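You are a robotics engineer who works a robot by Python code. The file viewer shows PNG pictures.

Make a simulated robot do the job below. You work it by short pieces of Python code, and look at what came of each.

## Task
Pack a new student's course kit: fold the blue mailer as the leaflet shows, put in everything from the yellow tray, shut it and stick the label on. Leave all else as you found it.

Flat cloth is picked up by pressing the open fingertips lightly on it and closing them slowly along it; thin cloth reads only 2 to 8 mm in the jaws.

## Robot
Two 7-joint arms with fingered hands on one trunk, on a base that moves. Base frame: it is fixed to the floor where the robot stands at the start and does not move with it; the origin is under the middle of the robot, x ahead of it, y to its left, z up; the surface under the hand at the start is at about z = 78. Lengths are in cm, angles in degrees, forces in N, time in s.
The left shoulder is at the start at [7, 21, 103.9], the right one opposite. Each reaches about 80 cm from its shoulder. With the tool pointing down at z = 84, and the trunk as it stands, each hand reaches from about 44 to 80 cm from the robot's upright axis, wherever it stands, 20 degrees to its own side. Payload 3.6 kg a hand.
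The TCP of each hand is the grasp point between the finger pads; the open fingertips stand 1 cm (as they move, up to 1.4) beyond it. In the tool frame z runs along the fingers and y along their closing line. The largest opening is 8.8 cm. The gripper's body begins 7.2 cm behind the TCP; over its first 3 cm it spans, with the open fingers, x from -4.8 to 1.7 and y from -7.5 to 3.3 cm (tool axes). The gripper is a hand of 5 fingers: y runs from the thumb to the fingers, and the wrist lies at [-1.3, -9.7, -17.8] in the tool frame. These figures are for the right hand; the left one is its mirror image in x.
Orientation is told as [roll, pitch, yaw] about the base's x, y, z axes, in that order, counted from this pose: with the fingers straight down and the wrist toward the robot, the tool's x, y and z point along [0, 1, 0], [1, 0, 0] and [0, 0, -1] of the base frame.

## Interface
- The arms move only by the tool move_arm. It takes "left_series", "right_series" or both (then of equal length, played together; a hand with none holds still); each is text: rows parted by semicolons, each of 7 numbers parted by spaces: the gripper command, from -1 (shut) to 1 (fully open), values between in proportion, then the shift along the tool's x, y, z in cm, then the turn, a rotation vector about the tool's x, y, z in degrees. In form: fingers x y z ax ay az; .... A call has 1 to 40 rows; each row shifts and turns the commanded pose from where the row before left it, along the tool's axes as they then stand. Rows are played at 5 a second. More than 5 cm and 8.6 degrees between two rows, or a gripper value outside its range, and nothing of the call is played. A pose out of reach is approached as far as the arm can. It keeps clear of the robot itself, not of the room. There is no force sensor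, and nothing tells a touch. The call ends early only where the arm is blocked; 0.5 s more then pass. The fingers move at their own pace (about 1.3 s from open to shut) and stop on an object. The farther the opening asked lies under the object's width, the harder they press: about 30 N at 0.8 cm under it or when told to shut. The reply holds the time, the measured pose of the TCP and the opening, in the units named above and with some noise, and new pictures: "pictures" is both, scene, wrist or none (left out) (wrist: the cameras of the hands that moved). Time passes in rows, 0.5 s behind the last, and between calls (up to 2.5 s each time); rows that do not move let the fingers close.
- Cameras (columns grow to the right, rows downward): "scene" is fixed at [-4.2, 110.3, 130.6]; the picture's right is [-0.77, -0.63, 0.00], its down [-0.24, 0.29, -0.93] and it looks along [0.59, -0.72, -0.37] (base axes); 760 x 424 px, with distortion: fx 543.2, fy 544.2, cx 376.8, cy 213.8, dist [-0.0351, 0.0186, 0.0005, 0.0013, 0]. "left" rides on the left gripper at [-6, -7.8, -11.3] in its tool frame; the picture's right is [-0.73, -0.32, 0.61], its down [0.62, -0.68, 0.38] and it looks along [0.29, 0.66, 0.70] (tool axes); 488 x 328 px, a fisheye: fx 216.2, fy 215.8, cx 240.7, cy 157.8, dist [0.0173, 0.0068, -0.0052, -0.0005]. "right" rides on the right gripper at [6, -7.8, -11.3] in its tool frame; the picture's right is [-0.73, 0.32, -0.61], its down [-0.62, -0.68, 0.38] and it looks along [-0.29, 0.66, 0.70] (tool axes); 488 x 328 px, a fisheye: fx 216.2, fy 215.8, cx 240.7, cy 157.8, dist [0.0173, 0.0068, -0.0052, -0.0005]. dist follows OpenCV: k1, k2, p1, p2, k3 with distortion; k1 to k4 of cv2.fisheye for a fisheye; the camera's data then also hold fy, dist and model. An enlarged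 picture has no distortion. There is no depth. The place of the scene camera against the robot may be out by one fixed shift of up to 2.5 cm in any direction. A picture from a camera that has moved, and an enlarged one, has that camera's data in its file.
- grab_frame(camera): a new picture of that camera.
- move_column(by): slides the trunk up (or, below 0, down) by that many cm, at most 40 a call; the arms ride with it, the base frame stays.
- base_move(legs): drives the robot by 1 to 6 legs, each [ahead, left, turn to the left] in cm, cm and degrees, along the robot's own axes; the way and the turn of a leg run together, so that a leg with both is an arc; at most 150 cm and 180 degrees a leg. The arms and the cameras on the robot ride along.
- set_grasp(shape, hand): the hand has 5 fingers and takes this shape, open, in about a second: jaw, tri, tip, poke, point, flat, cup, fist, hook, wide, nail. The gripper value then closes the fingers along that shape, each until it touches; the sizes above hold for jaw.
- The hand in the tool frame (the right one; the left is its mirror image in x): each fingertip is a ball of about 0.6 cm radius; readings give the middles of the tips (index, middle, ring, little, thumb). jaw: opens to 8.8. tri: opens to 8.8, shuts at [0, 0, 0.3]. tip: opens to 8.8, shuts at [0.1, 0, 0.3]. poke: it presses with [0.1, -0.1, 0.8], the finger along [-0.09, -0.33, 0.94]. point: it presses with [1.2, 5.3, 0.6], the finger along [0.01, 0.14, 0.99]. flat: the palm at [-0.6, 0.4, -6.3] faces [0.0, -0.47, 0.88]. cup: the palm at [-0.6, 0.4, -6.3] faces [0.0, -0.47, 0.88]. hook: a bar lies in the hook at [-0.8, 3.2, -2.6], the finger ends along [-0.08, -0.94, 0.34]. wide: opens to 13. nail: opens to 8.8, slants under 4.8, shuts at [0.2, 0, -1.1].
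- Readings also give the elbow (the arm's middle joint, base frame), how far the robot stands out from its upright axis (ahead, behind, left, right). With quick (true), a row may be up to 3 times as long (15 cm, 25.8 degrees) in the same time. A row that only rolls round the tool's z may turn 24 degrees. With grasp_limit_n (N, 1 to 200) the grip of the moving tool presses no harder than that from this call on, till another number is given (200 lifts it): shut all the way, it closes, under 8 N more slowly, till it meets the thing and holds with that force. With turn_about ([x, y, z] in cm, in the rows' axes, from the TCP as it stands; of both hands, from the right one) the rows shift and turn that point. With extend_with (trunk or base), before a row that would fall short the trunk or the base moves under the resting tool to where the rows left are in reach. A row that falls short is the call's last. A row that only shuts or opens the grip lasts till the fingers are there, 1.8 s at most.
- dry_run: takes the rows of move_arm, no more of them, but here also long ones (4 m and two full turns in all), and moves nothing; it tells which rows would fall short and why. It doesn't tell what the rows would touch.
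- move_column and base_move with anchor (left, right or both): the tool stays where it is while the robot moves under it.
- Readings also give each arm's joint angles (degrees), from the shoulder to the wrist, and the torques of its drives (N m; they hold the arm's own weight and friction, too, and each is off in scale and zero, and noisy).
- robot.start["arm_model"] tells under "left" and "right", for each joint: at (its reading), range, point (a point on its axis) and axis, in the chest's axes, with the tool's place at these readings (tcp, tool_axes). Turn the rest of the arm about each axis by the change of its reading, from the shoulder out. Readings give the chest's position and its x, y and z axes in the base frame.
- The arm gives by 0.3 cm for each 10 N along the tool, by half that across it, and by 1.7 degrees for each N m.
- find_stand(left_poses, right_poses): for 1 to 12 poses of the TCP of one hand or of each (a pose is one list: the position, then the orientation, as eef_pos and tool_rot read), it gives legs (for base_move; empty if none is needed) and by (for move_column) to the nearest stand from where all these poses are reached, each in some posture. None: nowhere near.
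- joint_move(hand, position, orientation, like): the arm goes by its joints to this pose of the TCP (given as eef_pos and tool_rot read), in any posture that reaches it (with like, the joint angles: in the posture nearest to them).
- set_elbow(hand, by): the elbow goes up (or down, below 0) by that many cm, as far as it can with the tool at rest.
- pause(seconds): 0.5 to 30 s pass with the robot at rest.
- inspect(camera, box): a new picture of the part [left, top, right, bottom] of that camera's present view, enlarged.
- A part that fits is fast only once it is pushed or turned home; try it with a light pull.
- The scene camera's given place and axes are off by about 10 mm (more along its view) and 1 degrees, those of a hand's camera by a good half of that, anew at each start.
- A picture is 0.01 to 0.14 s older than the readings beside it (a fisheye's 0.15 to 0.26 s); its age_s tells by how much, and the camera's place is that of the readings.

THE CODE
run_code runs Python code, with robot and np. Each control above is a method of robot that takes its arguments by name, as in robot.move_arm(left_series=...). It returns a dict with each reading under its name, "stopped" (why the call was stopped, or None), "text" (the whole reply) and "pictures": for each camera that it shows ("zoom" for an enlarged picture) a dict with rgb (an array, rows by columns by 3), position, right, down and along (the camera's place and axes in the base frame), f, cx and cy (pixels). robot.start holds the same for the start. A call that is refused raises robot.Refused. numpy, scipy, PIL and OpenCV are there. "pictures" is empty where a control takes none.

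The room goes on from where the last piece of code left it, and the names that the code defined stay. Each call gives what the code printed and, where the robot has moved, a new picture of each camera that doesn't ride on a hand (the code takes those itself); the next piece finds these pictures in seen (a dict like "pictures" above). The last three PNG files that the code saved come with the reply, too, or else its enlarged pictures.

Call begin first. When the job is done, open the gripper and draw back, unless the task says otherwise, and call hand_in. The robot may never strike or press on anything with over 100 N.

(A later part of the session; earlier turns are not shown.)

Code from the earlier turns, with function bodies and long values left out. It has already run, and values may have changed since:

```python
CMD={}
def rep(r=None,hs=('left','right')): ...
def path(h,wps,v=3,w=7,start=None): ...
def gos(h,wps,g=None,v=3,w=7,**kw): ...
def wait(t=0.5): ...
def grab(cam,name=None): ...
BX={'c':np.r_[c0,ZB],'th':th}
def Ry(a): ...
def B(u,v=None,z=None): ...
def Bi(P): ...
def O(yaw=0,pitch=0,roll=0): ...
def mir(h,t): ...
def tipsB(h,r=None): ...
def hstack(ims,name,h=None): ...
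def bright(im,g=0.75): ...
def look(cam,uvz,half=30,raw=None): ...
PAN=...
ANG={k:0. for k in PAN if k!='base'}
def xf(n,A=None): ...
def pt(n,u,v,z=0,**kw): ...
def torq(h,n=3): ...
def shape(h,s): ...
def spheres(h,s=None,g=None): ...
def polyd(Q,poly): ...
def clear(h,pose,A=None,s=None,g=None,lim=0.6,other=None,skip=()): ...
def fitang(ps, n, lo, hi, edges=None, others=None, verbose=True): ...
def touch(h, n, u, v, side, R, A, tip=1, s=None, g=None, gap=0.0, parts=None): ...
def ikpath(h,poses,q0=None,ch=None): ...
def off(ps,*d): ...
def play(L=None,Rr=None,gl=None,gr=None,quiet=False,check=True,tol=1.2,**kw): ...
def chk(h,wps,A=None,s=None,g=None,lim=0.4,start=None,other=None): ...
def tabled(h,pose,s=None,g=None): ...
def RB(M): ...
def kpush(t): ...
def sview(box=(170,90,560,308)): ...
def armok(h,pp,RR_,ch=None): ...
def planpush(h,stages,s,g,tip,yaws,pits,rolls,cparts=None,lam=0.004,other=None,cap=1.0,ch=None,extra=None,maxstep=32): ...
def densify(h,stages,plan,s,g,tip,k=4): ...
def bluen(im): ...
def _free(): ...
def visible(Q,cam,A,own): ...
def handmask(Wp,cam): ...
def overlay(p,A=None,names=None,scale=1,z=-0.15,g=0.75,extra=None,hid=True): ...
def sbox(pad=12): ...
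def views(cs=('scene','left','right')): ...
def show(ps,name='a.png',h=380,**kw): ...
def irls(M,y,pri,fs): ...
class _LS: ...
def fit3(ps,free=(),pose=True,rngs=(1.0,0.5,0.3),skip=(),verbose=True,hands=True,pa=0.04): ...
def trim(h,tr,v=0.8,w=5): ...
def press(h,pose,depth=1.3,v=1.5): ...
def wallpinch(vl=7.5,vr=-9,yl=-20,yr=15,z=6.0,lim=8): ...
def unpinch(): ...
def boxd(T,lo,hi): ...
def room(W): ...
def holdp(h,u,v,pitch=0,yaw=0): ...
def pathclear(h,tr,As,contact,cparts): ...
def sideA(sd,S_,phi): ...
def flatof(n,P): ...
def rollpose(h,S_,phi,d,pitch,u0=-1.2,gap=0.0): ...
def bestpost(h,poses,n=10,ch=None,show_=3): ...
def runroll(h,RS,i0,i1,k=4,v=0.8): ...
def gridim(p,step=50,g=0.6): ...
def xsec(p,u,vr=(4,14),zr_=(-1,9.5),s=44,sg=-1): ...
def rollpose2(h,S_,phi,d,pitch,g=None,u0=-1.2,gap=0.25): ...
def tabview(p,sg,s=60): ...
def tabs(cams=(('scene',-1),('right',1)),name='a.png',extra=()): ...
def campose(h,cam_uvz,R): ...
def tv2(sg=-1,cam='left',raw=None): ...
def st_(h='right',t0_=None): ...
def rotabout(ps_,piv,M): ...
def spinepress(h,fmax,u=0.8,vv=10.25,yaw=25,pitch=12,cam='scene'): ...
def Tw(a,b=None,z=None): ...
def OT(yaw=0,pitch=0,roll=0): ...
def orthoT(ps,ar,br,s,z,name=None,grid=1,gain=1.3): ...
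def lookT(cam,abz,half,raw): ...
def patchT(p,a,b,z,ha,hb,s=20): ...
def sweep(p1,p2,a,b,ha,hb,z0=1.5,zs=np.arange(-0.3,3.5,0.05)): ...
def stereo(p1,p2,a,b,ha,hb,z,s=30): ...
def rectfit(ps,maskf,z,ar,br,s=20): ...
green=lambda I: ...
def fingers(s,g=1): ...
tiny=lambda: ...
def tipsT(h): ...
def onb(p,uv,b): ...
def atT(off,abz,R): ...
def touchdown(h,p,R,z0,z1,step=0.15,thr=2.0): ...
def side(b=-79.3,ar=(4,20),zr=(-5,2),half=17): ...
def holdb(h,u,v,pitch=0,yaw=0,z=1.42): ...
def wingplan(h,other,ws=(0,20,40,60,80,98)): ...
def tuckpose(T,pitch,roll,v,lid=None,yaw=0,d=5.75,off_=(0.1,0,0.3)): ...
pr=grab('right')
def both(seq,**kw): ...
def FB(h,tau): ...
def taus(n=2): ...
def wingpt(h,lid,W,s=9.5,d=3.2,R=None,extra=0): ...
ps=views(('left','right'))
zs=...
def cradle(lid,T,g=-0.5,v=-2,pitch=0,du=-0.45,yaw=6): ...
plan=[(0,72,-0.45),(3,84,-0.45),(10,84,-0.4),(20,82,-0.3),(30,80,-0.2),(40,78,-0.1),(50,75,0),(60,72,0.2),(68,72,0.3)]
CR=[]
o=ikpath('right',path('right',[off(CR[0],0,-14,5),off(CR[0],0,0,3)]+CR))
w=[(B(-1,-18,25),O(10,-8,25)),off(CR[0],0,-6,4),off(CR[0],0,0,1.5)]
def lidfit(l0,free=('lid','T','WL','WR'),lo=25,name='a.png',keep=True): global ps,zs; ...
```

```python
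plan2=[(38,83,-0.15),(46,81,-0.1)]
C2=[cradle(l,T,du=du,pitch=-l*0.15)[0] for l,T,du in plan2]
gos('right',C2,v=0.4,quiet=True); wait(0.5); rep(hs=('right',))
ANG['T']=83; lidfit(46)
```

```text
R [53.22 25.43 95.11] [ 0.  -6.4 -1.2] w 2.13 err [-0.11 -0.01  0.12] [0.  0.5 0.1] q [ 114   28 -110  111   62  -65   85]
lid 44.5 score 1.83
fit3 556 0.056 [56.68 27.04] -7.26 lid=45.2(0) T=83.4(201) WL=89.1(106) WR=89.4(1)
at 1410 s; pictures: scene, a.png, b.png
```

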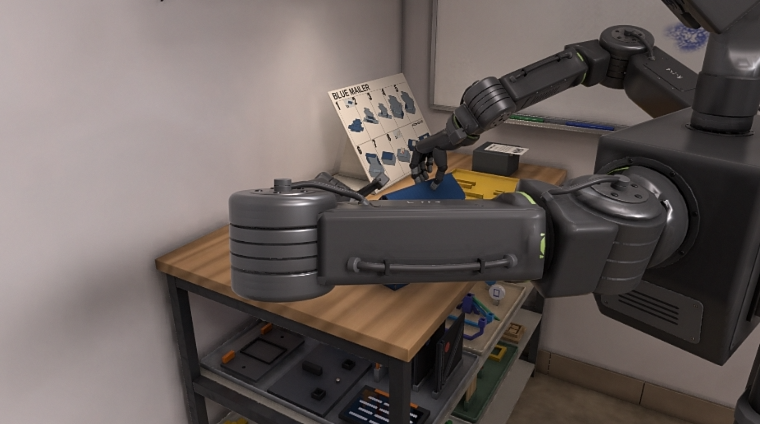

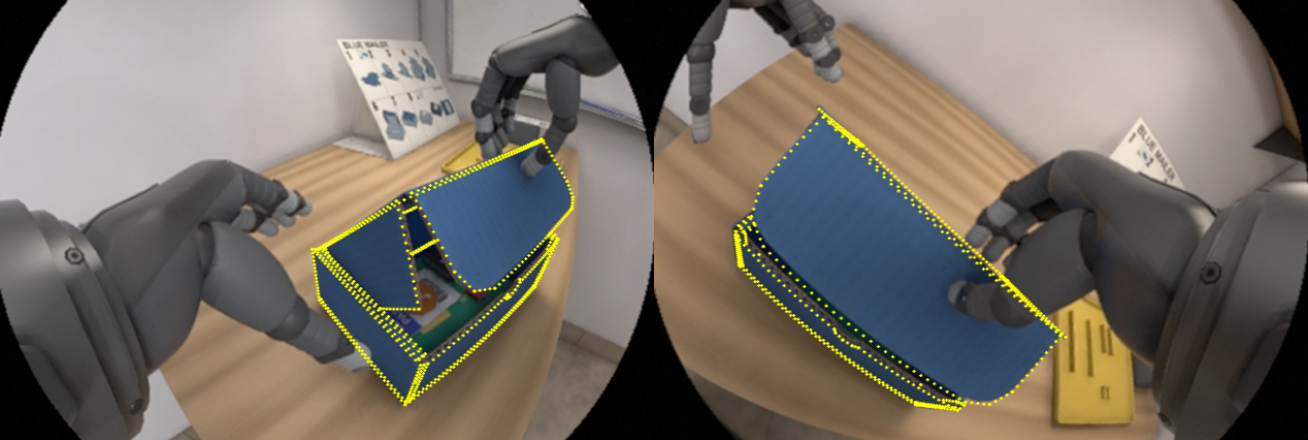

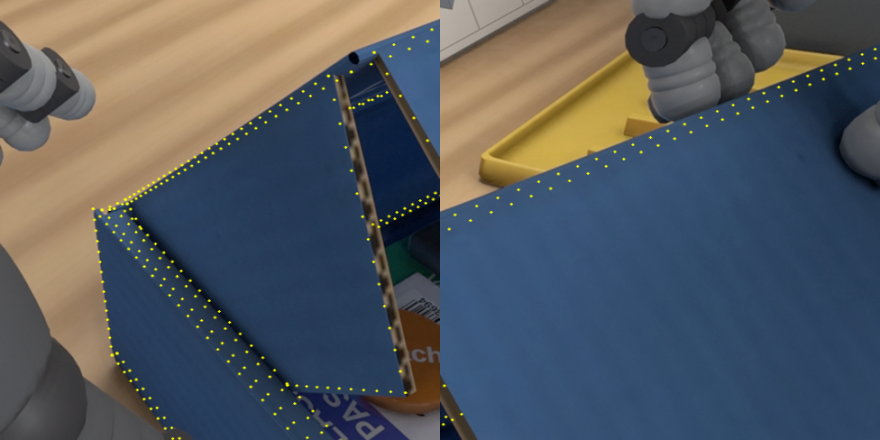

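```python
BX['c']=np.array([56.65,27.04,78.3]); BX['th']=-7.35; ANG['WL']=ANG['WR']=89
st=[({**ANG,'lid':l,'T':T},'lid',14.45+4.6,2.0,-1) for l,T in ((45,83),(53,90),(61,108),(69,108))]
for s_,g_,tip in (('jaw',-1,1),('poke',1,0),('point',1,0),('tip',-1,0)):
    print(s_); pl_=planpush('left',st,s_,g_,tip,range(-90,-19,10),range(-40,21,10),range(-50,11,10),extra=room,maxstep=5,cap=1.0,cparts=['idx3','mid3','ring3'])
    print('   ',clear('left',pl_[0],st[0][0],s_,g_,lim=0.5), [round(x,1) for x in ikpath('left',path('left',[off(pl_[0],2,8,6),pl_[0]]))[-1][:2]])
tiny()
```

```text
jaw
[-30  20 -30]c-0.3a9 [-30  20 -30]c-0.1a11 [-30  20 -30]c0.1a12 [-30  20 -30]c-0.2a13
    lid/idx3:0.2 lid/mid3:0.0 lid/ring3:0.1 lid/thb3:-0.3 | other 4.1 cam-idx1 | zmin 10.2 ring3 [np.float64(0.0), np.float64(15.9)]
poke
[-30  10 -40]c1.0a13 [-30  10 -40]c1.0a14 [-30  10 -40]c1.0a15 [-30  10 -40]c1.0a16
    lid/idx3:0.0 | other 6.6 thb2-idx3 | zmin 10.6 idx3 [np.float64(0.0), np.float64(23.1)]
point
[-50  20 -10]c0.8a11 [-50  20 -10]c0.9a12 [-50  20 -10]c0.9a13 [-50  20 -10]c0.9a14
    lid/idx3:0.0 | other 5.8 cam-palm | zmin 10.6 idx3 [np.float64(0.0), np.float64(12.6)]
tip
[-80  20  10]c0.2a12 [-80  20  10]c0.3a14 [-80  20  10]c0.4a15 [-80  20  10]c0.3a16
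    lid/idx2:0.5 lid/idx3:0.0 lid/thb3:0.2 | other 1.8 palm-mid2 | zmin 10.6 idx3 [np.float64(0.0), np.float64(15.7)]
at 1410 s; pictures: t.png
```

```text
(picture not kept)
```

```python
RL=O(-30,10,-40)
def lidpress(l,r=4.6,v=2.0,gap=0): return touch('left','lid',14.45+r,v,-1,RL,{**ANG,'lid':l},tip=0,s='poke',g=1,gap=gap)
w=[off(CMD['left'],0,5,3)]
gos('left',w,quiet=True); shape('left','poke')
w=[off(lidpress(45),2.5,13,4),off(lidpress(45),2,3,2.5),lidpress(45,gap=0.8)]
chk('left',w,lim=0.6); gos('left',w,quiet=True,v=2); wait(0.5)
print(tipsB('left')[0],Bi(lidpress(45,gap=0.8)[0]+RL@mir('left',fingers('poke')[0,2])))
gos('left',[lidpress(45),lidpress(52)],v=0.3,quiet=True); wait(0.5); print(tipsB('left')[0])
gos('right',[off(CMD['right'],-1.0,0,1.2),off(CMD['right'],-4,-3,3)],v=0.5,quiet=True); wait(0.5)
ANG['lid']=50; ANG['T']=72
ps=views(('left','right')); sc=grab('scene'); zs=[look('scene',(0,0,9),45,sc)]
fitang(ps,'lid',35,60,others=['T']); fit3(ps+zs,['lid','T'],rngs=(1.2,0.6,0.3),pa=0.06); show(ps,'a.png',h=440); show(zs,'b.png',h=440)
```

```text
chk left {} other (6.8, 'thb2', 'idx3') z (11.2, 'idx3')
[ 5.41  1.77 11.32] [ 4.89  2.   11.48]
[ 4.42  1.91 10.44]
lid 42.0 score 1.85
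fit3 421 0.049 [56.5 27.3] -6.35 lid=42.4(61) T=68.8(96)
at 1425 s; pictures: scene, a.png, b.png
```

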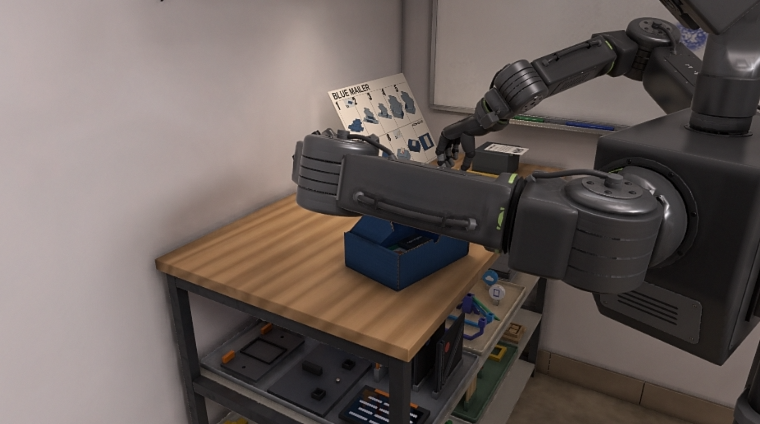

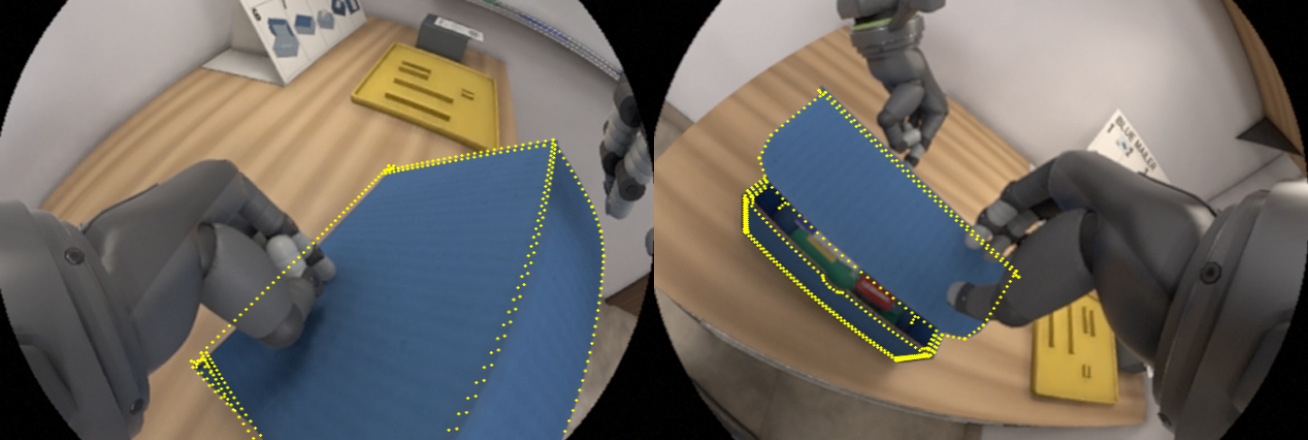

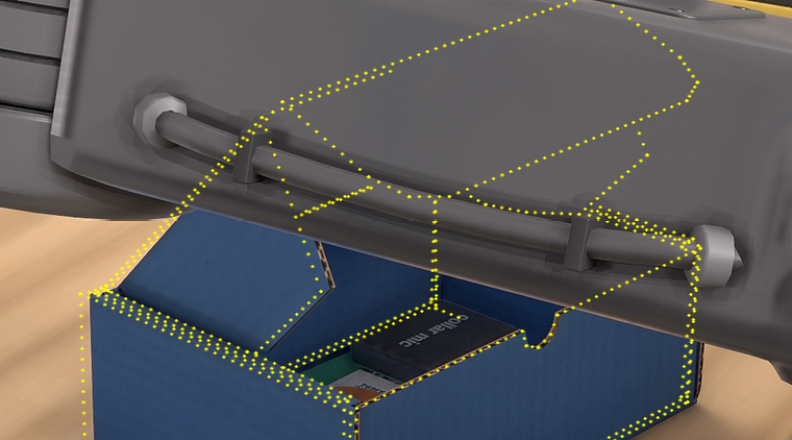

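```python
gos('right',[(B(-8,-16,16),O(10,-15,25))],quiet=True); shape('right','poke'); wait(0.5)
def lf(name='a.png',free=('lid','T'),rg=8):
    global ps,zs
    ps=views(('left','right')); sc=grab('scene'); zs=[look('right',(-3,-3,9),70,ps[1]),look('scene',(0,0,7),42,sc)]
    fitang(ps[1:],'lid',ANG['lid']-rg,ANG['lid']+rg,others=['T','WR'],verbose=False); fit3(ps+zs,list(free),rngs=(0.9,0.5,0.3),pa=0.06); show(ps[1:]+zs,name,h=420)
lf('a.png'); print(tipsB('left')[0])
c1=CMD['left']; piv=B(7.15,0,7.15)
def rotlid(pose,deg,tipoff):
    tip=pose[0]+pose[1]@tipoff; q=Bi(tip)-[7.15,0,7.15]; q2=Ry(-deg)@q; return (pose[0]+B(q2+[7.15,0,7.15])-tip,pose[1])
TL=mir('left',fingers('poke')[0,2])
gos('left',[rotlid(c1,d,TL) for d in (6,12)],v=0.2,quiet=True); wait(0.5); ANG['lid']+=10
lf('b.png'); print(tipsB('left')[0])
```

```text
fit3 884 0.088 [56.   27.24] -5.87 lid=37.5(145) T=71.0(163)
[ 5.06  1.54 10.32]
fit3 748 0.075 [55.88 27.24] -5.63 lid=46.4(60) T=69.6(157)
[4.61 1.54 9.99]
at 1431 s; pictures: scene, a.png, b.png
```

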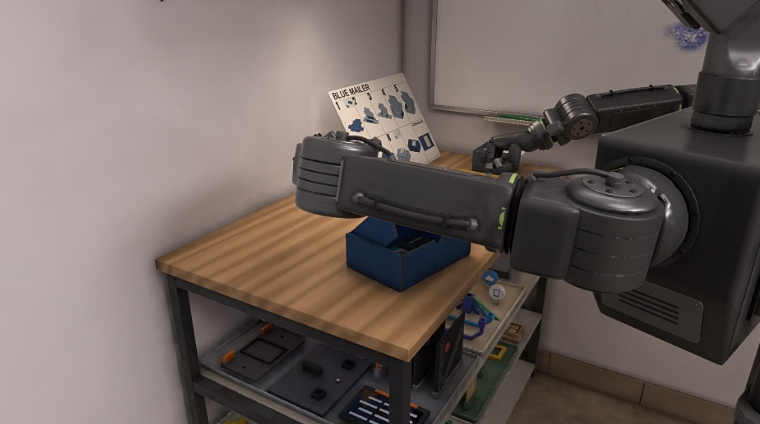

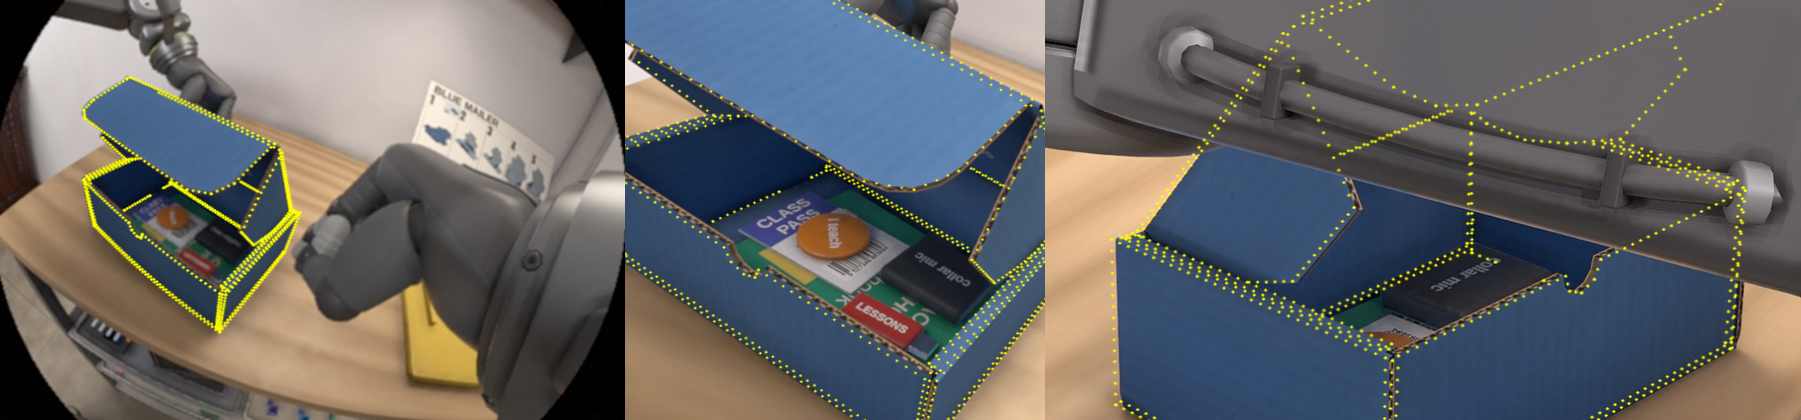

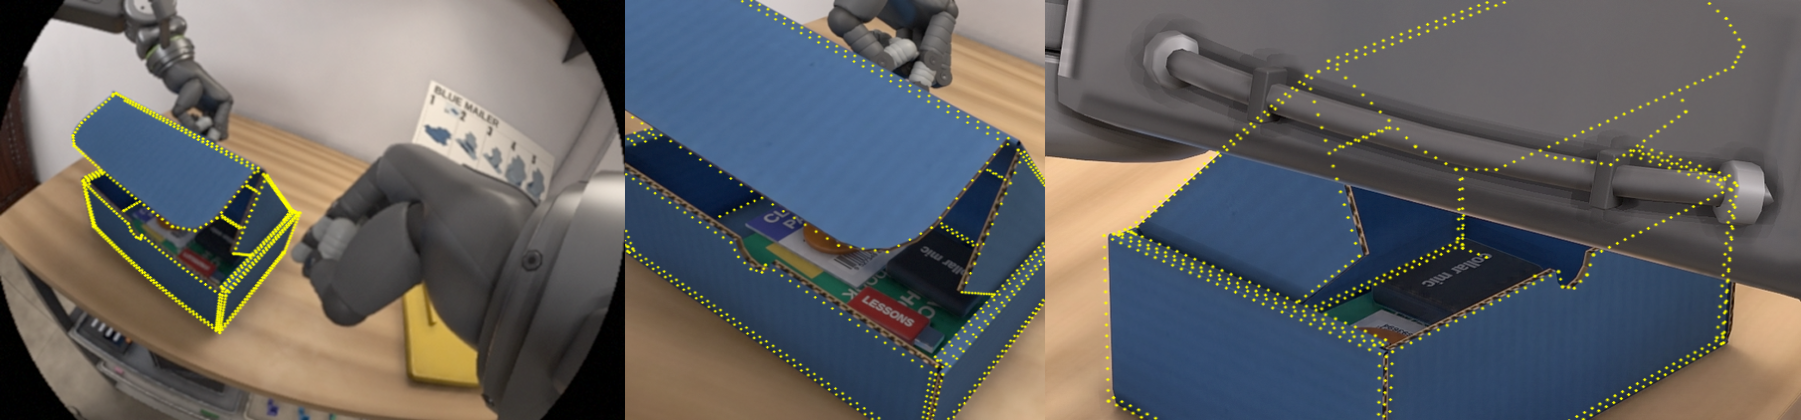

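```python
c1=CMD['left']
gos('left',[off(rotlid(c1,d,TL),0,0,-0.01*d) for d in (4,9)],v=0.2,quiet=True); wait(0.5); ANG['lid']+=8
lf('b.png'); print(tipsB('left')[0])
l=ANG['lid']
st=[({**ANG,'lid':a,'T':T},'T',28.3+4.6,0.5,-1) for a,T in ((l,70),(l,90),(l,108),(61,108),(69,108))]
pl_=planpush('right',st,'poke',1,0,range(0,51,10),range(-70,-9,10),range(-10,41,10),extra=room,maxstep=5,cap=1.0,cparts=['idx3'])
print([round(x,1) for x in ikpath('right',path('right',[off(pl_[0],-3,0,3)]+pl_))[-1][:2]])
```

```text
fit3 661 0.089 [55.82 27.24] -5.56 lid=60.1(56) T=68.7(53)
[4.23 1.56 9.5 ]
[ 40 -70 -10]c1.0a11 [ 40 -70 -10]c1.0a15 [ 40 -70 -10]c1.0a20 [ 40 -70 -10]c1.0a20 [ 40 -70 -10]c0.1a23
[np.float64(0.0), np.float64(28.4)]
at 1433 s; pictures: scene, b.png
```

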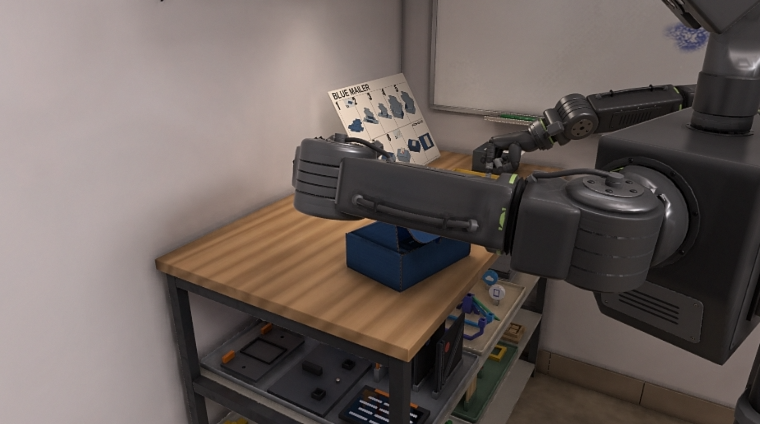

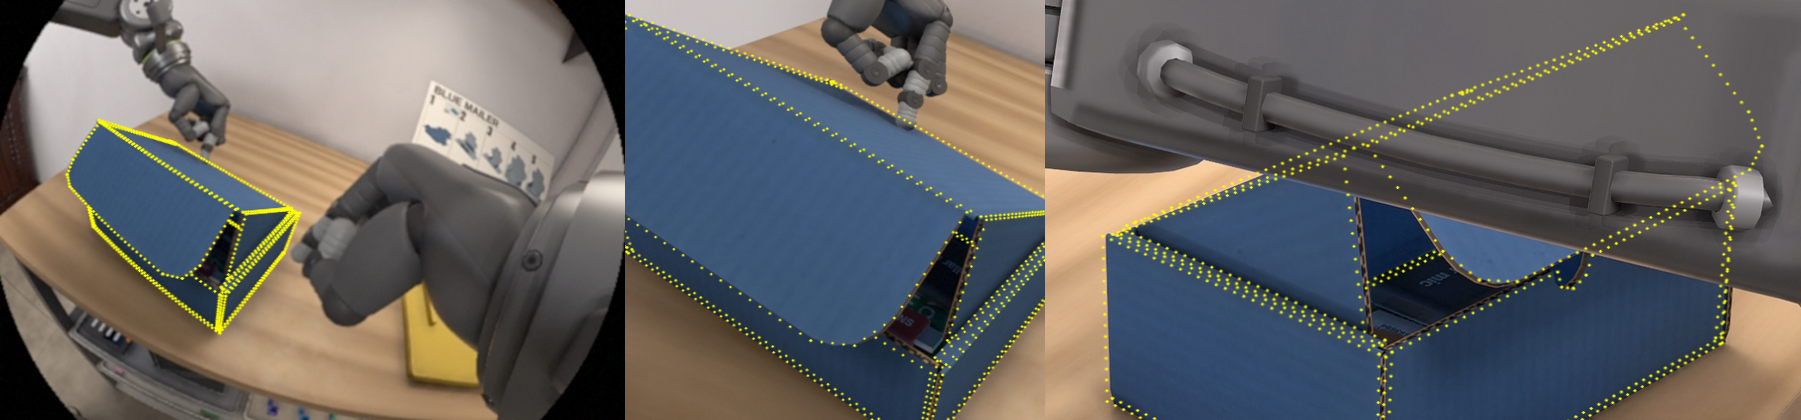

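```python
gos('left',[off(CMD['left'],0.15,0,0.3)],v=0.15,quiet=True); wait(0.5); ANG['lid']-=4
lf('b.png'); l=ANG['lid']; print(tipsB('left')[0])
RR_=O(30,-62,-5)
def tuckpush(lid,T,d=4.4,v=0.6,gap=0): return touch('right','T',28.3+d,v,-1,RR_,{**ANG,'lid':lid,'T':T},tip=0,s='poke',g=1,gap=gap)
for a,T in ((l,70),(l,90),(l,108),(61,108),(67,107)): print(a,T,clear('right',tuckpush(a,T),{**ANG,'lid':a,'T':T},lim=0.7))
w=[(B(-16,-10,15),O(20,-40,10)),tuckpush(l,69,gap=3),tuckpush(l,69,gap=0.7)]
chk('right',w,lim=0.7); gos('right',w,quiet=True,v=2); wait(0.5); rep()
pr=grab('right'); show([pr],'a.png',h=480)
```

```text
fit3 620 0.088 [55.84 27.24] -5.52 lid=57.8(57) T=68.4(62)
[4.27 1.63 9.47]
57.797886356452864 70 T/idx3:0.0 | other 11.0 idx3-thb2 | zmin 8.1 wrist
57.797886356452864 90 T/idx3:0.0 | other 10.1 idx3-thb2 | zmin 6.9 wrist
57.797886356452864 108 T/idx3:0.0 | other 9.1 idx3-thb2 | zmin 6.1 wrist
61 108 T/idx3:0.0 | other 9.4 idx3-thb2 | zmin 5.4 wrist
67 107 F/idx3:0.5 T/idx3:0.0 T/mid1:0.7 T/ring1:0.7 T/ring2:0.7 | other 9.7 idx3-idx3 | zmin 4.0 wrist
chk right {'T': (0.7, 'idx3', 1.0)} other (11.3, 'idx3', 'thb1') z (8.7, 'wrist')
Traceback (most recent call last):
  File "code207", line 7, in <module>
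    chk('right',w,lim=0.7); gos('right',w,quiet=True,v=2); wait(0.5); rep()
                            ~~~^^^^^^^^^^^^^^^^^^^^^^^^^^
  File "code6", line 57, in gos
    return play(L=t,gl=g,**kw) if h=='left' else play(Rr=t,gr=g,**kw)
                                                 ~~~~^^^^^^^^^^^^^^^^
  File "code32", line 15, in play
    if 'every row is in reach' not in t: raise RuntimeError('DRY: '+t[:450])
                                         ^^^^^^^^^^^^^^^^^^^^^^^^^^^^^^^^^^^
RuntimeError: DRY: right hand would fall short: row 4, 5, 6 (row 4: joint 4 at its end (1 is at the shoulder); short by 0.6 cm and 1.0 degrees; another posture of the arm reaches the last pose; with extend_with the robot looks for a place from which the rows are in reach)
right fingertips at the last pose, as now bent (base frame): [[46.9, 28.9, 91.5], [43.6, 26.7, 93.2], [43.4, 25.2, 93.3], [43.1, 24.1, 93.4], [43.6, 28.1, 92.9]]
at 1434 s; pictures: scene, b.png
```

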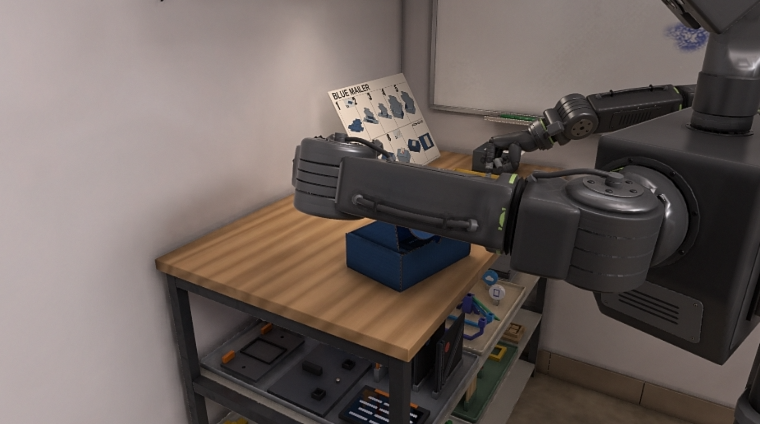

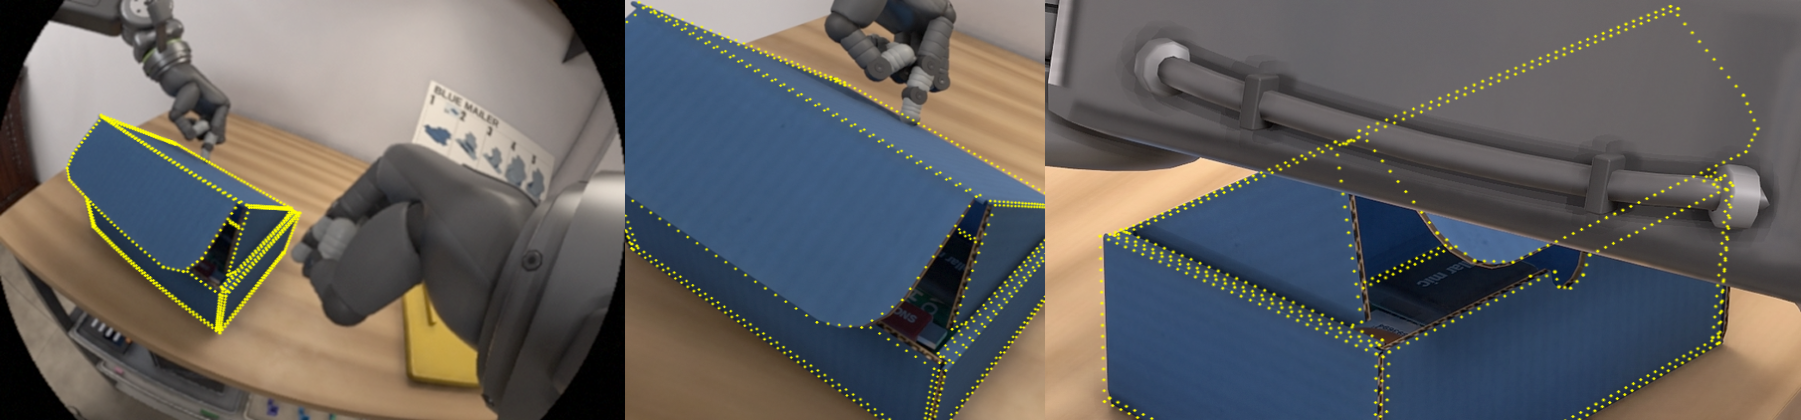

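```python
gos('left',[off(CMD['left'],0.1,0,0.2)],v=0.15,quiet=True); wait(0.5); ANG['lid']-=2
lf('b.png'); l=ANG['lid']; print(tipsB('left')[0])
RR_=O(35,-58,-3)
w=[(B(-10,-9,17),O(27,-35,10)),tuckpush(l,69,gap=2.2),tuckpush(l,69,gap=0.7)]
chk('right',w,lim=0.7)
o=ikpath('right',path('right',w+[tuckpush(l,108),tuckpush(67,107)])); print([int(q[3]) for _,_,q in o],min(m for _,m,_ in o))
for a,T in ((l,108),(67,107)): print(a,T,clear('right',tuckpush(a,T),{**ANG,'lid':a,'T':T},lim=0.7))
gos('right',w,quiet=True,v=2); wait(0.5); rep()
pr=grab('right'); show([pr],'a.png',h=480)
```

```text
fit3 718 0.088 [55.85 27.26] -5.33 lid=53.4(60) T=70.9(124)
[4.51 1.55 9.6 ]
chk right {} other (10.9, 'idx3', 'thb1') z (11.4, 'wrist')
[129, 132, 135, 137, 139, 139, 138, 135, 133, 129, 125, 124, 122] 4.509546334327013
53.41031953717416 108 T/idx3:0.0 | other 8.8 idx3-thb2 | zmin 8.6 wrist
67 107 F/idx3:0.5 T/idx3:0.0 T/lit1:0.5 T/lit2:0.5 T/mid1:0.3 T/mid2:0.3 T/ring1:0.1 T/ring2:0.1 lid/lit1:0.6 lid/lit2:0.7 lid/mid1:0.4 lid/mid2:0.5 lid/ring1:0.3 lid/ring2:0.3 | other 9.7 mid1-thb2 | zmin 5.4 wrist
L [60.43 28.84 88.25] [-40.2   9.8 -37.4] w 0.0 err [0.09 0.06 0.09] [-0.3 -0.  -0. ] q [  94   26 -107   68  134  -43   11]
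R [47.2  28.76 92.71] [ -3.  -57.9  29.6] w 0.0 err [-0.14  0.38 -0.03] [-0.   0.1 -0.1] q [ 66  50 -95 134 -39 -50 100]
at 1439 s; pictures: scene, b.png, a.png
```

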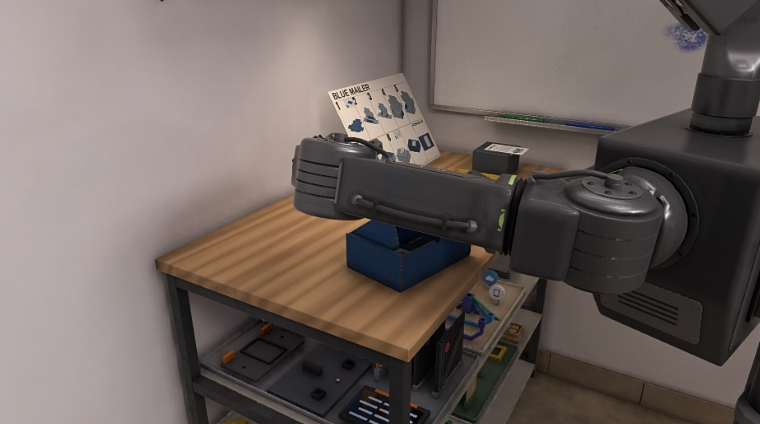

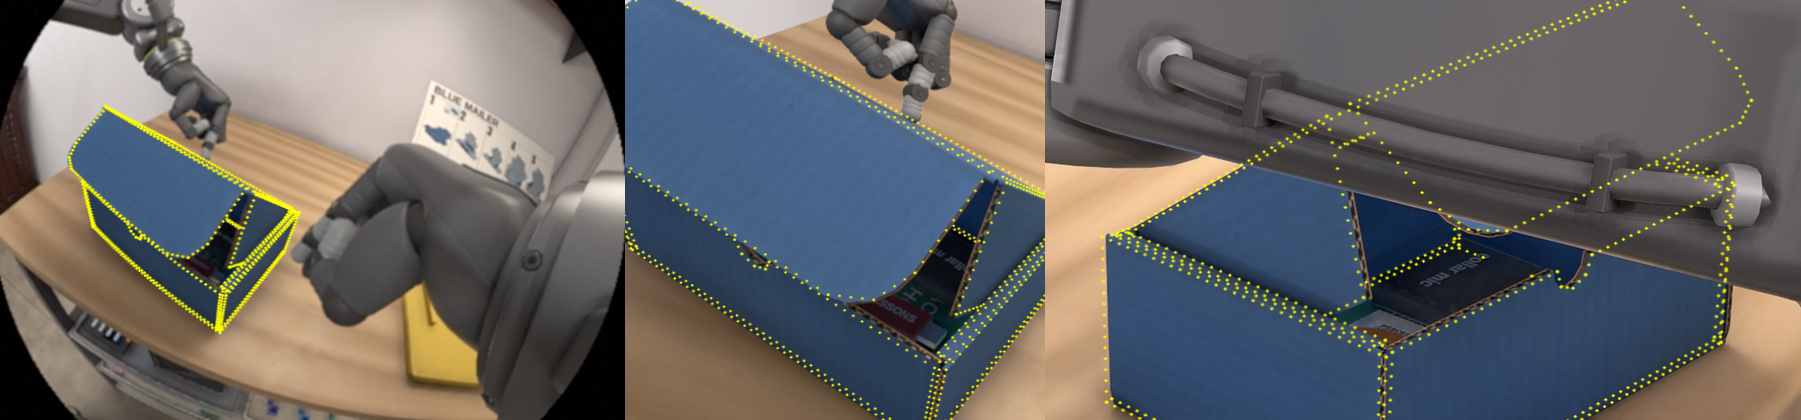

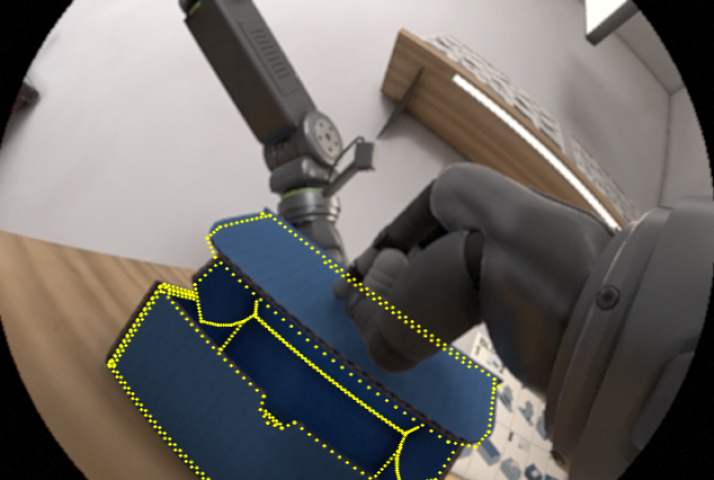

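```python
def tuckpush(lid,T,d=4.4,v=0.6,gap=0):
    t=np.clip((lid+T-124)/(165-124),0,1); R=O(35-10*t,-58-12*t,-3-3*t)
    return touch('right','T',28.3+d,v,-1,R,{**ANG,'lid':lid,'T':T},tip=0,s='poke',g=1,gap=gap)
for a,T in ((55,108),(67,107)): print(a,T,clear('right',tuckpush(a,T),{**ANG,'lid':a,'T':T},lim=0.7))
tr_=path('right',[tuckpush(a,T) for a,T in ((53.5,70),(54,80),(54.5,90),(55,100),(55,109))],v=0.35,w=3)
o=ikpath('right',tr_+[tuckpush(67,107)]); print(min(m for _,m,_ in o),o[-1][2].round())
c1=CMD['left']; n=len(tr_); tl=[off(c1,-0.1*(i+1)/n,0,-0.2*(i+1)/n) for i in range(n)]
play(L=tl,Rr=tr_,quiet=True); wait(0.5); print(tipsB('left')[0],tipsB('right')[0])
ANG['lid']=55; ANG['T']=106
def lf2(name='a.png'):
    global ps,zs
    ps=views(('left','right')); sc=grab('scene'); zs=[look('right',(-6,5,9),70,ps[1]),look('scene',(0,0,7),42,sc)]
    fit3(ps+zs,['lid','T'],rngs=(1.2,0.6,0.3),pa=0.06); show(ps[1:]+zs,name,h=420)
    print('tip',pt('T',35.15,0,-0.3).round(2),'wall top inner',pt('F',-14.4,0,0).round(2))
lf2()
```

```text
55 108 T/idx3:0.0 | other 8.9 idx3-thb2 | zmin 4.2 wrist
67 107 F/idx3:0.5 T/idx3:0.0 | other 9.8 idx3-idx3 | zmin 1.1 wrist
11.390075562186041 [ 22.  35. -63. 119. -74. -43.  98.]
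[4.47 1.59 9.63] [-6.46  0.84 11.22]
fit3 427 0.091 [55.74 27.26] -5.99 lid=55.9(119) T=105.3(62)
tip [-6.74  0.    8.35] wall top inner [-7.21  0.    7.1 ]
at 1442 s; pictures: scene, a.png
```

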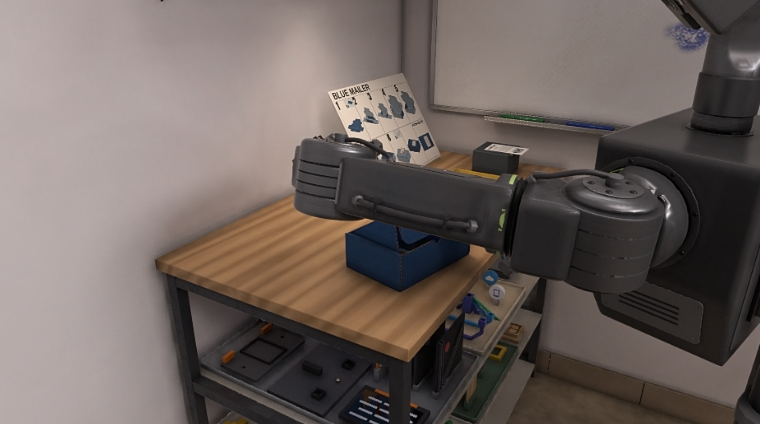

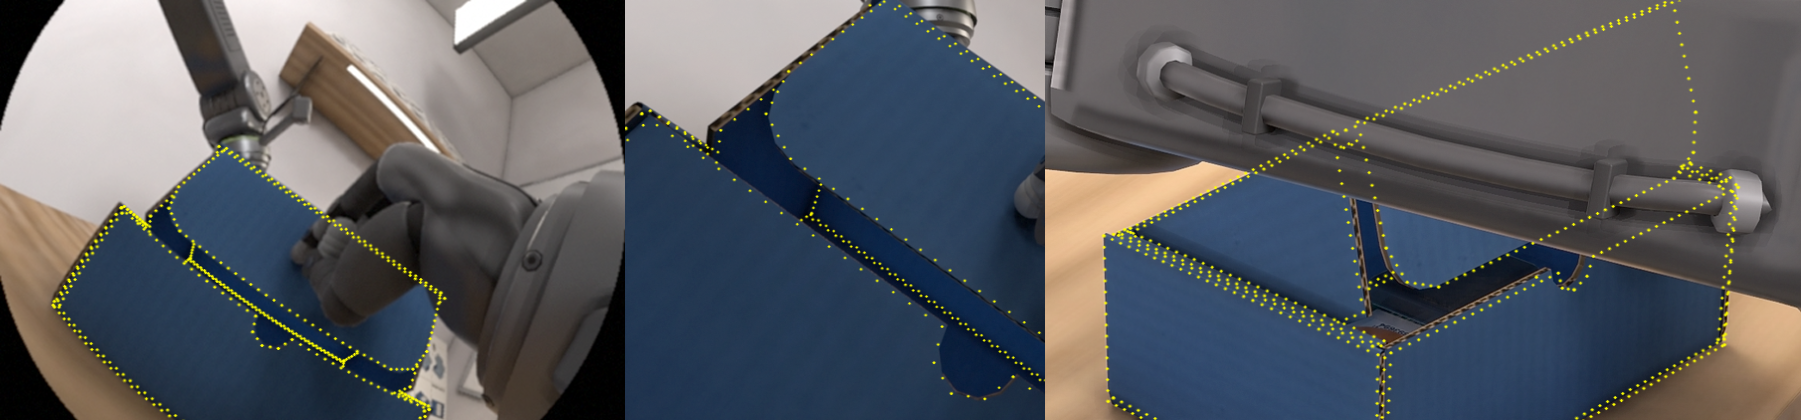

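```python
cR=CMD['right']; TR=fingers('poke')[0,2]
print(tabled('right',tuckpush(67,107)))
gos('right',[off(cR,0.33,0,-0.08)],v=0.2,quiet=True); wait(0.5); ANG['T']=108; lf2('b.png'); print(tipsB('left')[0],tipsB('right')[0])
cR=CMD['right']; cL=CMD['left']
ds=np.arange(1,11.1,1.0)
if pt('T',35.15,0,-0.3)[0]>-6.6:
    play(L=[off(rotlid(cL,d,TL),0,0,-0.008*d) for d in ds],Rr=[(rotlid(cR,d,TR)[0],cR[1]) for d in ds],quiet=True); wait(0.5)
    ANG['lid']+=11; lf2(); print(tipsB('left')[0],tipsB('right')[0]); rep()
```

```text
(5.7, 'thb1')
fit3 450 0.087 [55.76 27.18] -5.9 lid=56.0(117) T=110.1(74)
tip [-6.2   0.    8.16] wall top inner [-7.21  0.    7.1 ]
[4.6  1.73 9.61] [-5.9   0.84 11.29]
fit3 427 0.089 [55.86 27.18] -5.51 lid=67.4(115) T=110.1(79)
tip [-6.14  0.    5.53] wall top inner [-7.21  0.    7.1 ]
[4.08 1.73 8.98] [-6.56  0.97  8.72]
L [60.05 28.89 87.55] [-40.1   9.4 -37.3] w 0.0 err [0.23 0.06 0.33] [-0.4 -0.4  0.1] q [  93   27 -107   69  133  -42   11]
R [49.22 28.51 87.11] [ -6.  -69.6  20.1] w 0.0 err [-0.22  0.34  0.21] [-0.1  0.1  0.1] q [ 53  39 -97 119 -65 -66 108]
at 1447 s; pictures: scene, b.png, a.png
```

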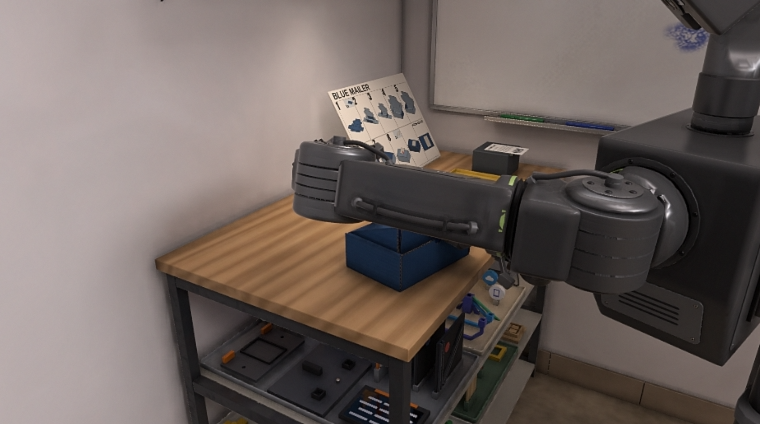

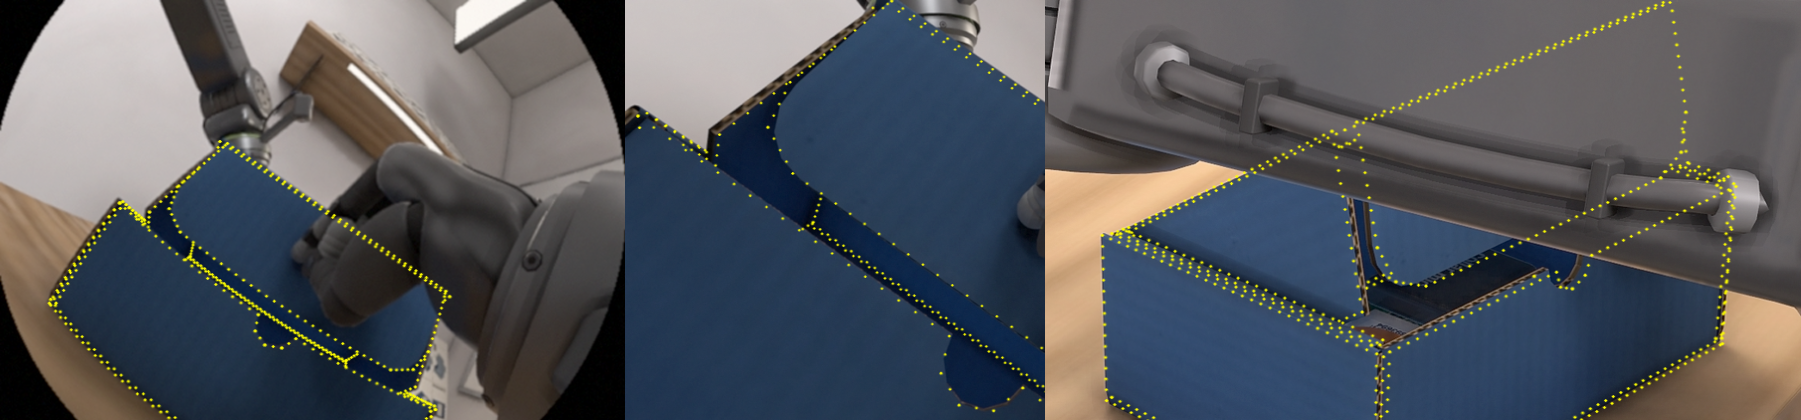

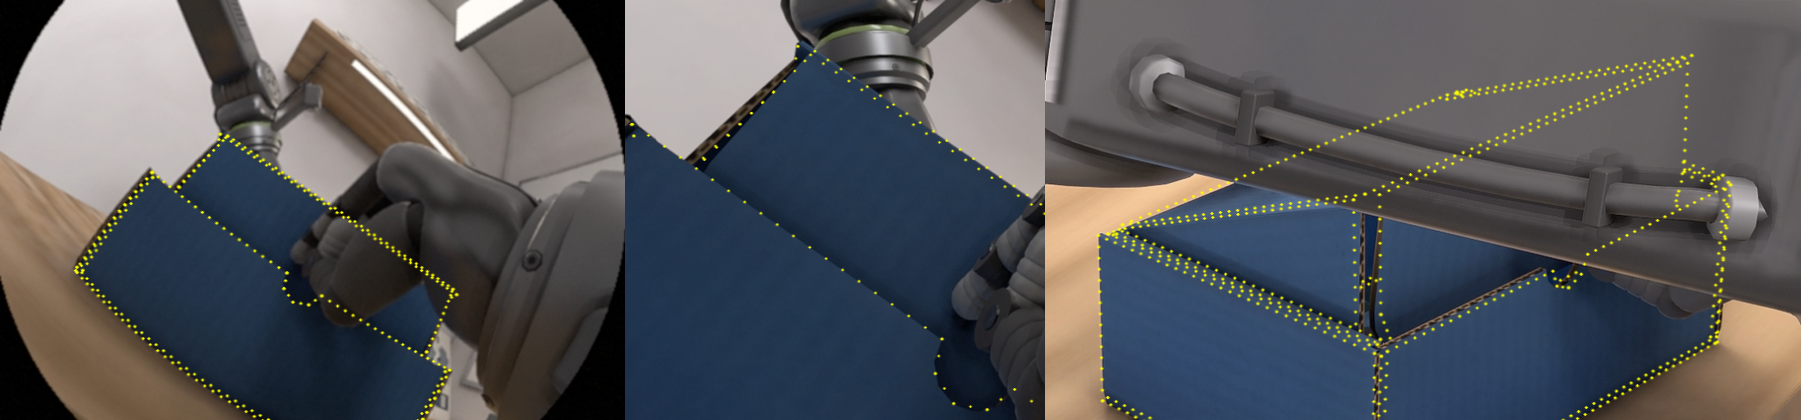

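```python
gos('right',[off(CMD['right'],-1.3,-0.2,0.5)],v=0.3,quiet=True); wait(0.5); ANG['T']=102; lf2('b.png')
RP=O(20,-15,10)
def lidR(l,r=12.2,v=-0.3,gap=0): return touch('right','lid',14.45+r,v,-1,RP,{**ANG,'lid':l},tip=0,s='poke',g=1,gap=gap)
l=ANG['lid']
w=[off(CMD['right'],-1,-1,5.5),(B(-7.5,-1.5,16.5),O(25,-35,5)),lidR(l,gap=2),lidR(l,gap=0.5)]
chk('right',w,lim=0.6)
o=ikpath('right',path('right',w+[lidR(90)])); print(min(m for _,m,_ in o))
print(clear('right',lidR(78),{**ANG,'lid':78,'T':98}))
gos('right',w,v=1.5,quiet=True)
gos('right',[lidR(a) for a in (l+2,73,78)],v=0.4,quiet=True)
gos('left',[off(CMD['left'],0.5,0.8,1.5),off(CMD['left'],0,8,5)],v=1.5,quiet=True); wait(0.5)
ANG['lid']=78; ANG['T']=97
ps=views(('left','right')); fit3(ps,['lid'],rngs=(1,0.5,0.3),pa=0.06); show(ps,'a.png',h=440)
```

```text
fit3 422 0.088 [55.89 27.14] -5.9 lid=69.5(113) T=101.8(82)
tip [-7.06  0.    5.12] wall top inner [-7.21  0.    7.1 ]
chk right {'lid': (0.5, 'idx3', 1.0)} other (6.1, 'mid1', 'thb2') z (2.5, 'wrist')
6.828374701659982
lid/idx3:0.0 | other 5.6 mid1-thb2 | zmin 10.0 idx3
fit3 474 0.101 [55.93 27.14] -5.1 lid=77.1(139)
at 1458 s; pictures: scene, b.png, a.png
```

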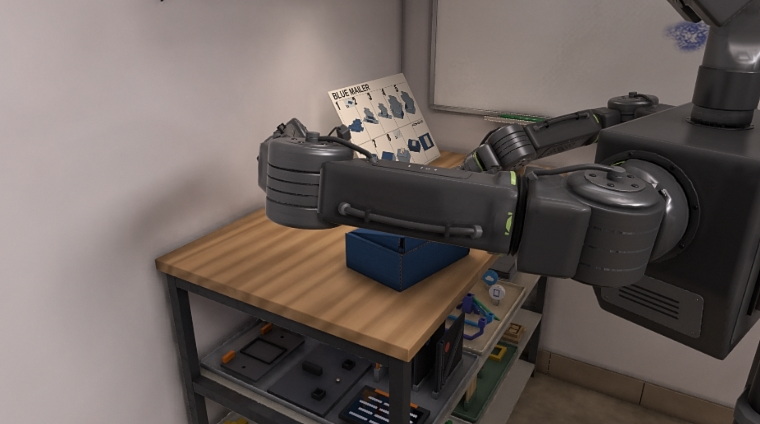

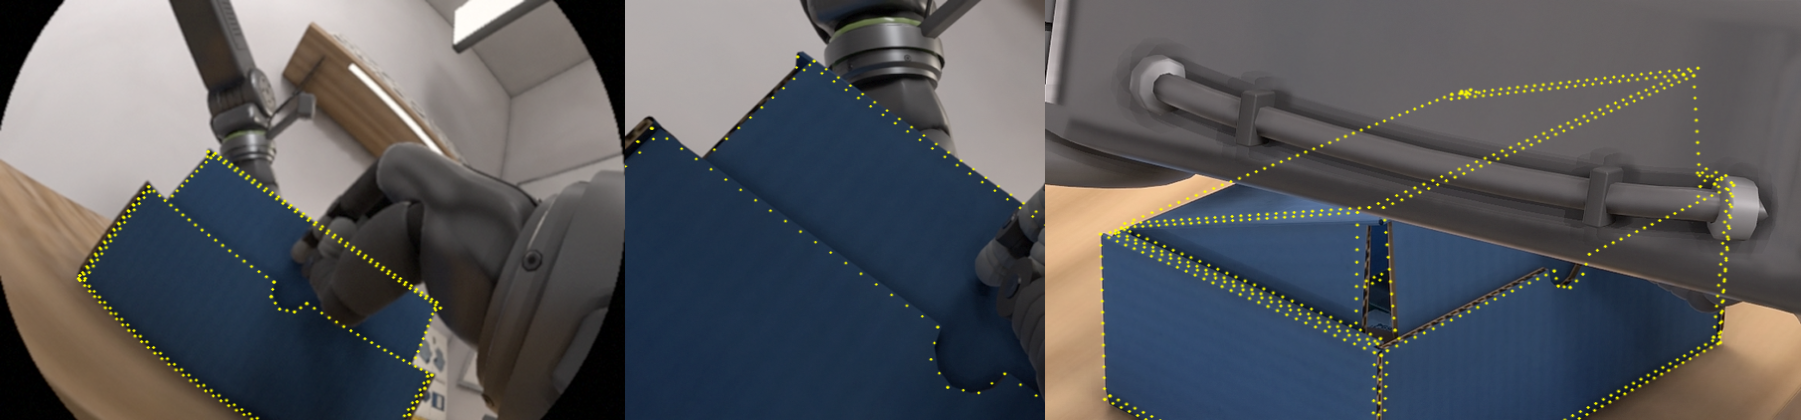

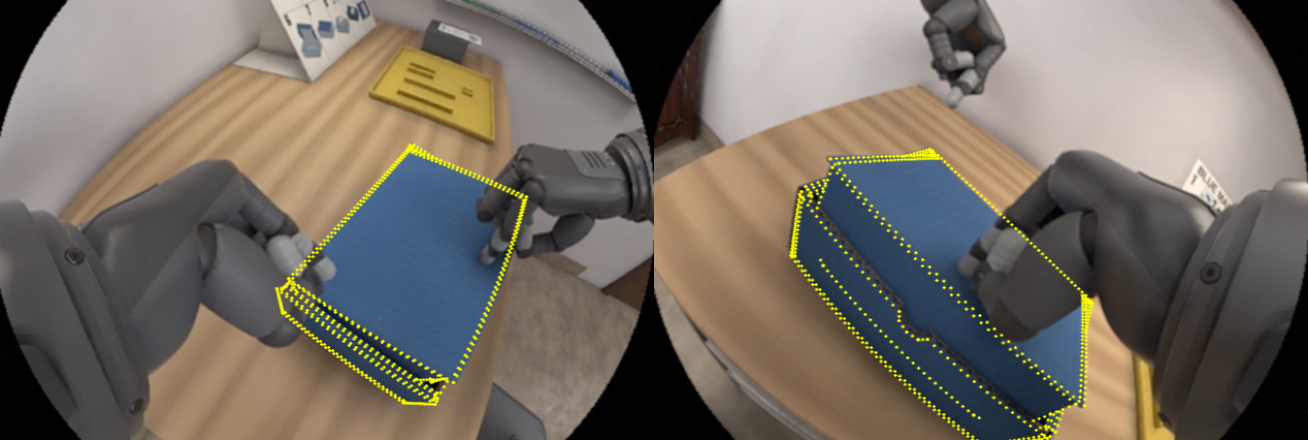

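```python
gos('left',[(B(-5,21,12),O(-20,-20,-35))],quiet=True)
gos('right',[lidR(82)],v=0.3,quiet=True); tau=torq('right',1)
for a in (86,88,89.5,91,92.5):
    gos('right',[lidR(a)],v=0.25,quiet=True); wait(0.5); F=FB('right',tau); print(a,F.round(1),tipsB('right')[0])
    if F[2]>9: break
ANG['lid']=89; ANG['T']=90
ps=views(('left','right')); zs=[look('left',(-6,7,7),40,ps[0])]
fit3(ps+zs,['lid'],rngs=(1,0.5,0.3),pa=0.06); hstack([bright(p_['rgb'],0.75) for p_ in ps+zs],'a.png',h=440)
```

```text
86 [ 0.7  0.  -1.4] [-4.93 -0.06  8.76]
88 [-0.3  0.8 -1.1] [-4.7  -0.03  8.57]
89.5 [ 0.4  1.  -0.5] [-4.63 -0.2   8.1 ]
91 [ 1.5  0.4 -1.4] [-4.64 -0.13  7.66]
92.5 [ 0.8  1.1 -1.1] [-4.72 -0.15  7.43]
fit3 813 0.081 [56.06 27.24] -5.43 lid=92.7(142)
at 1469 s; pictures: scene, a.png
```

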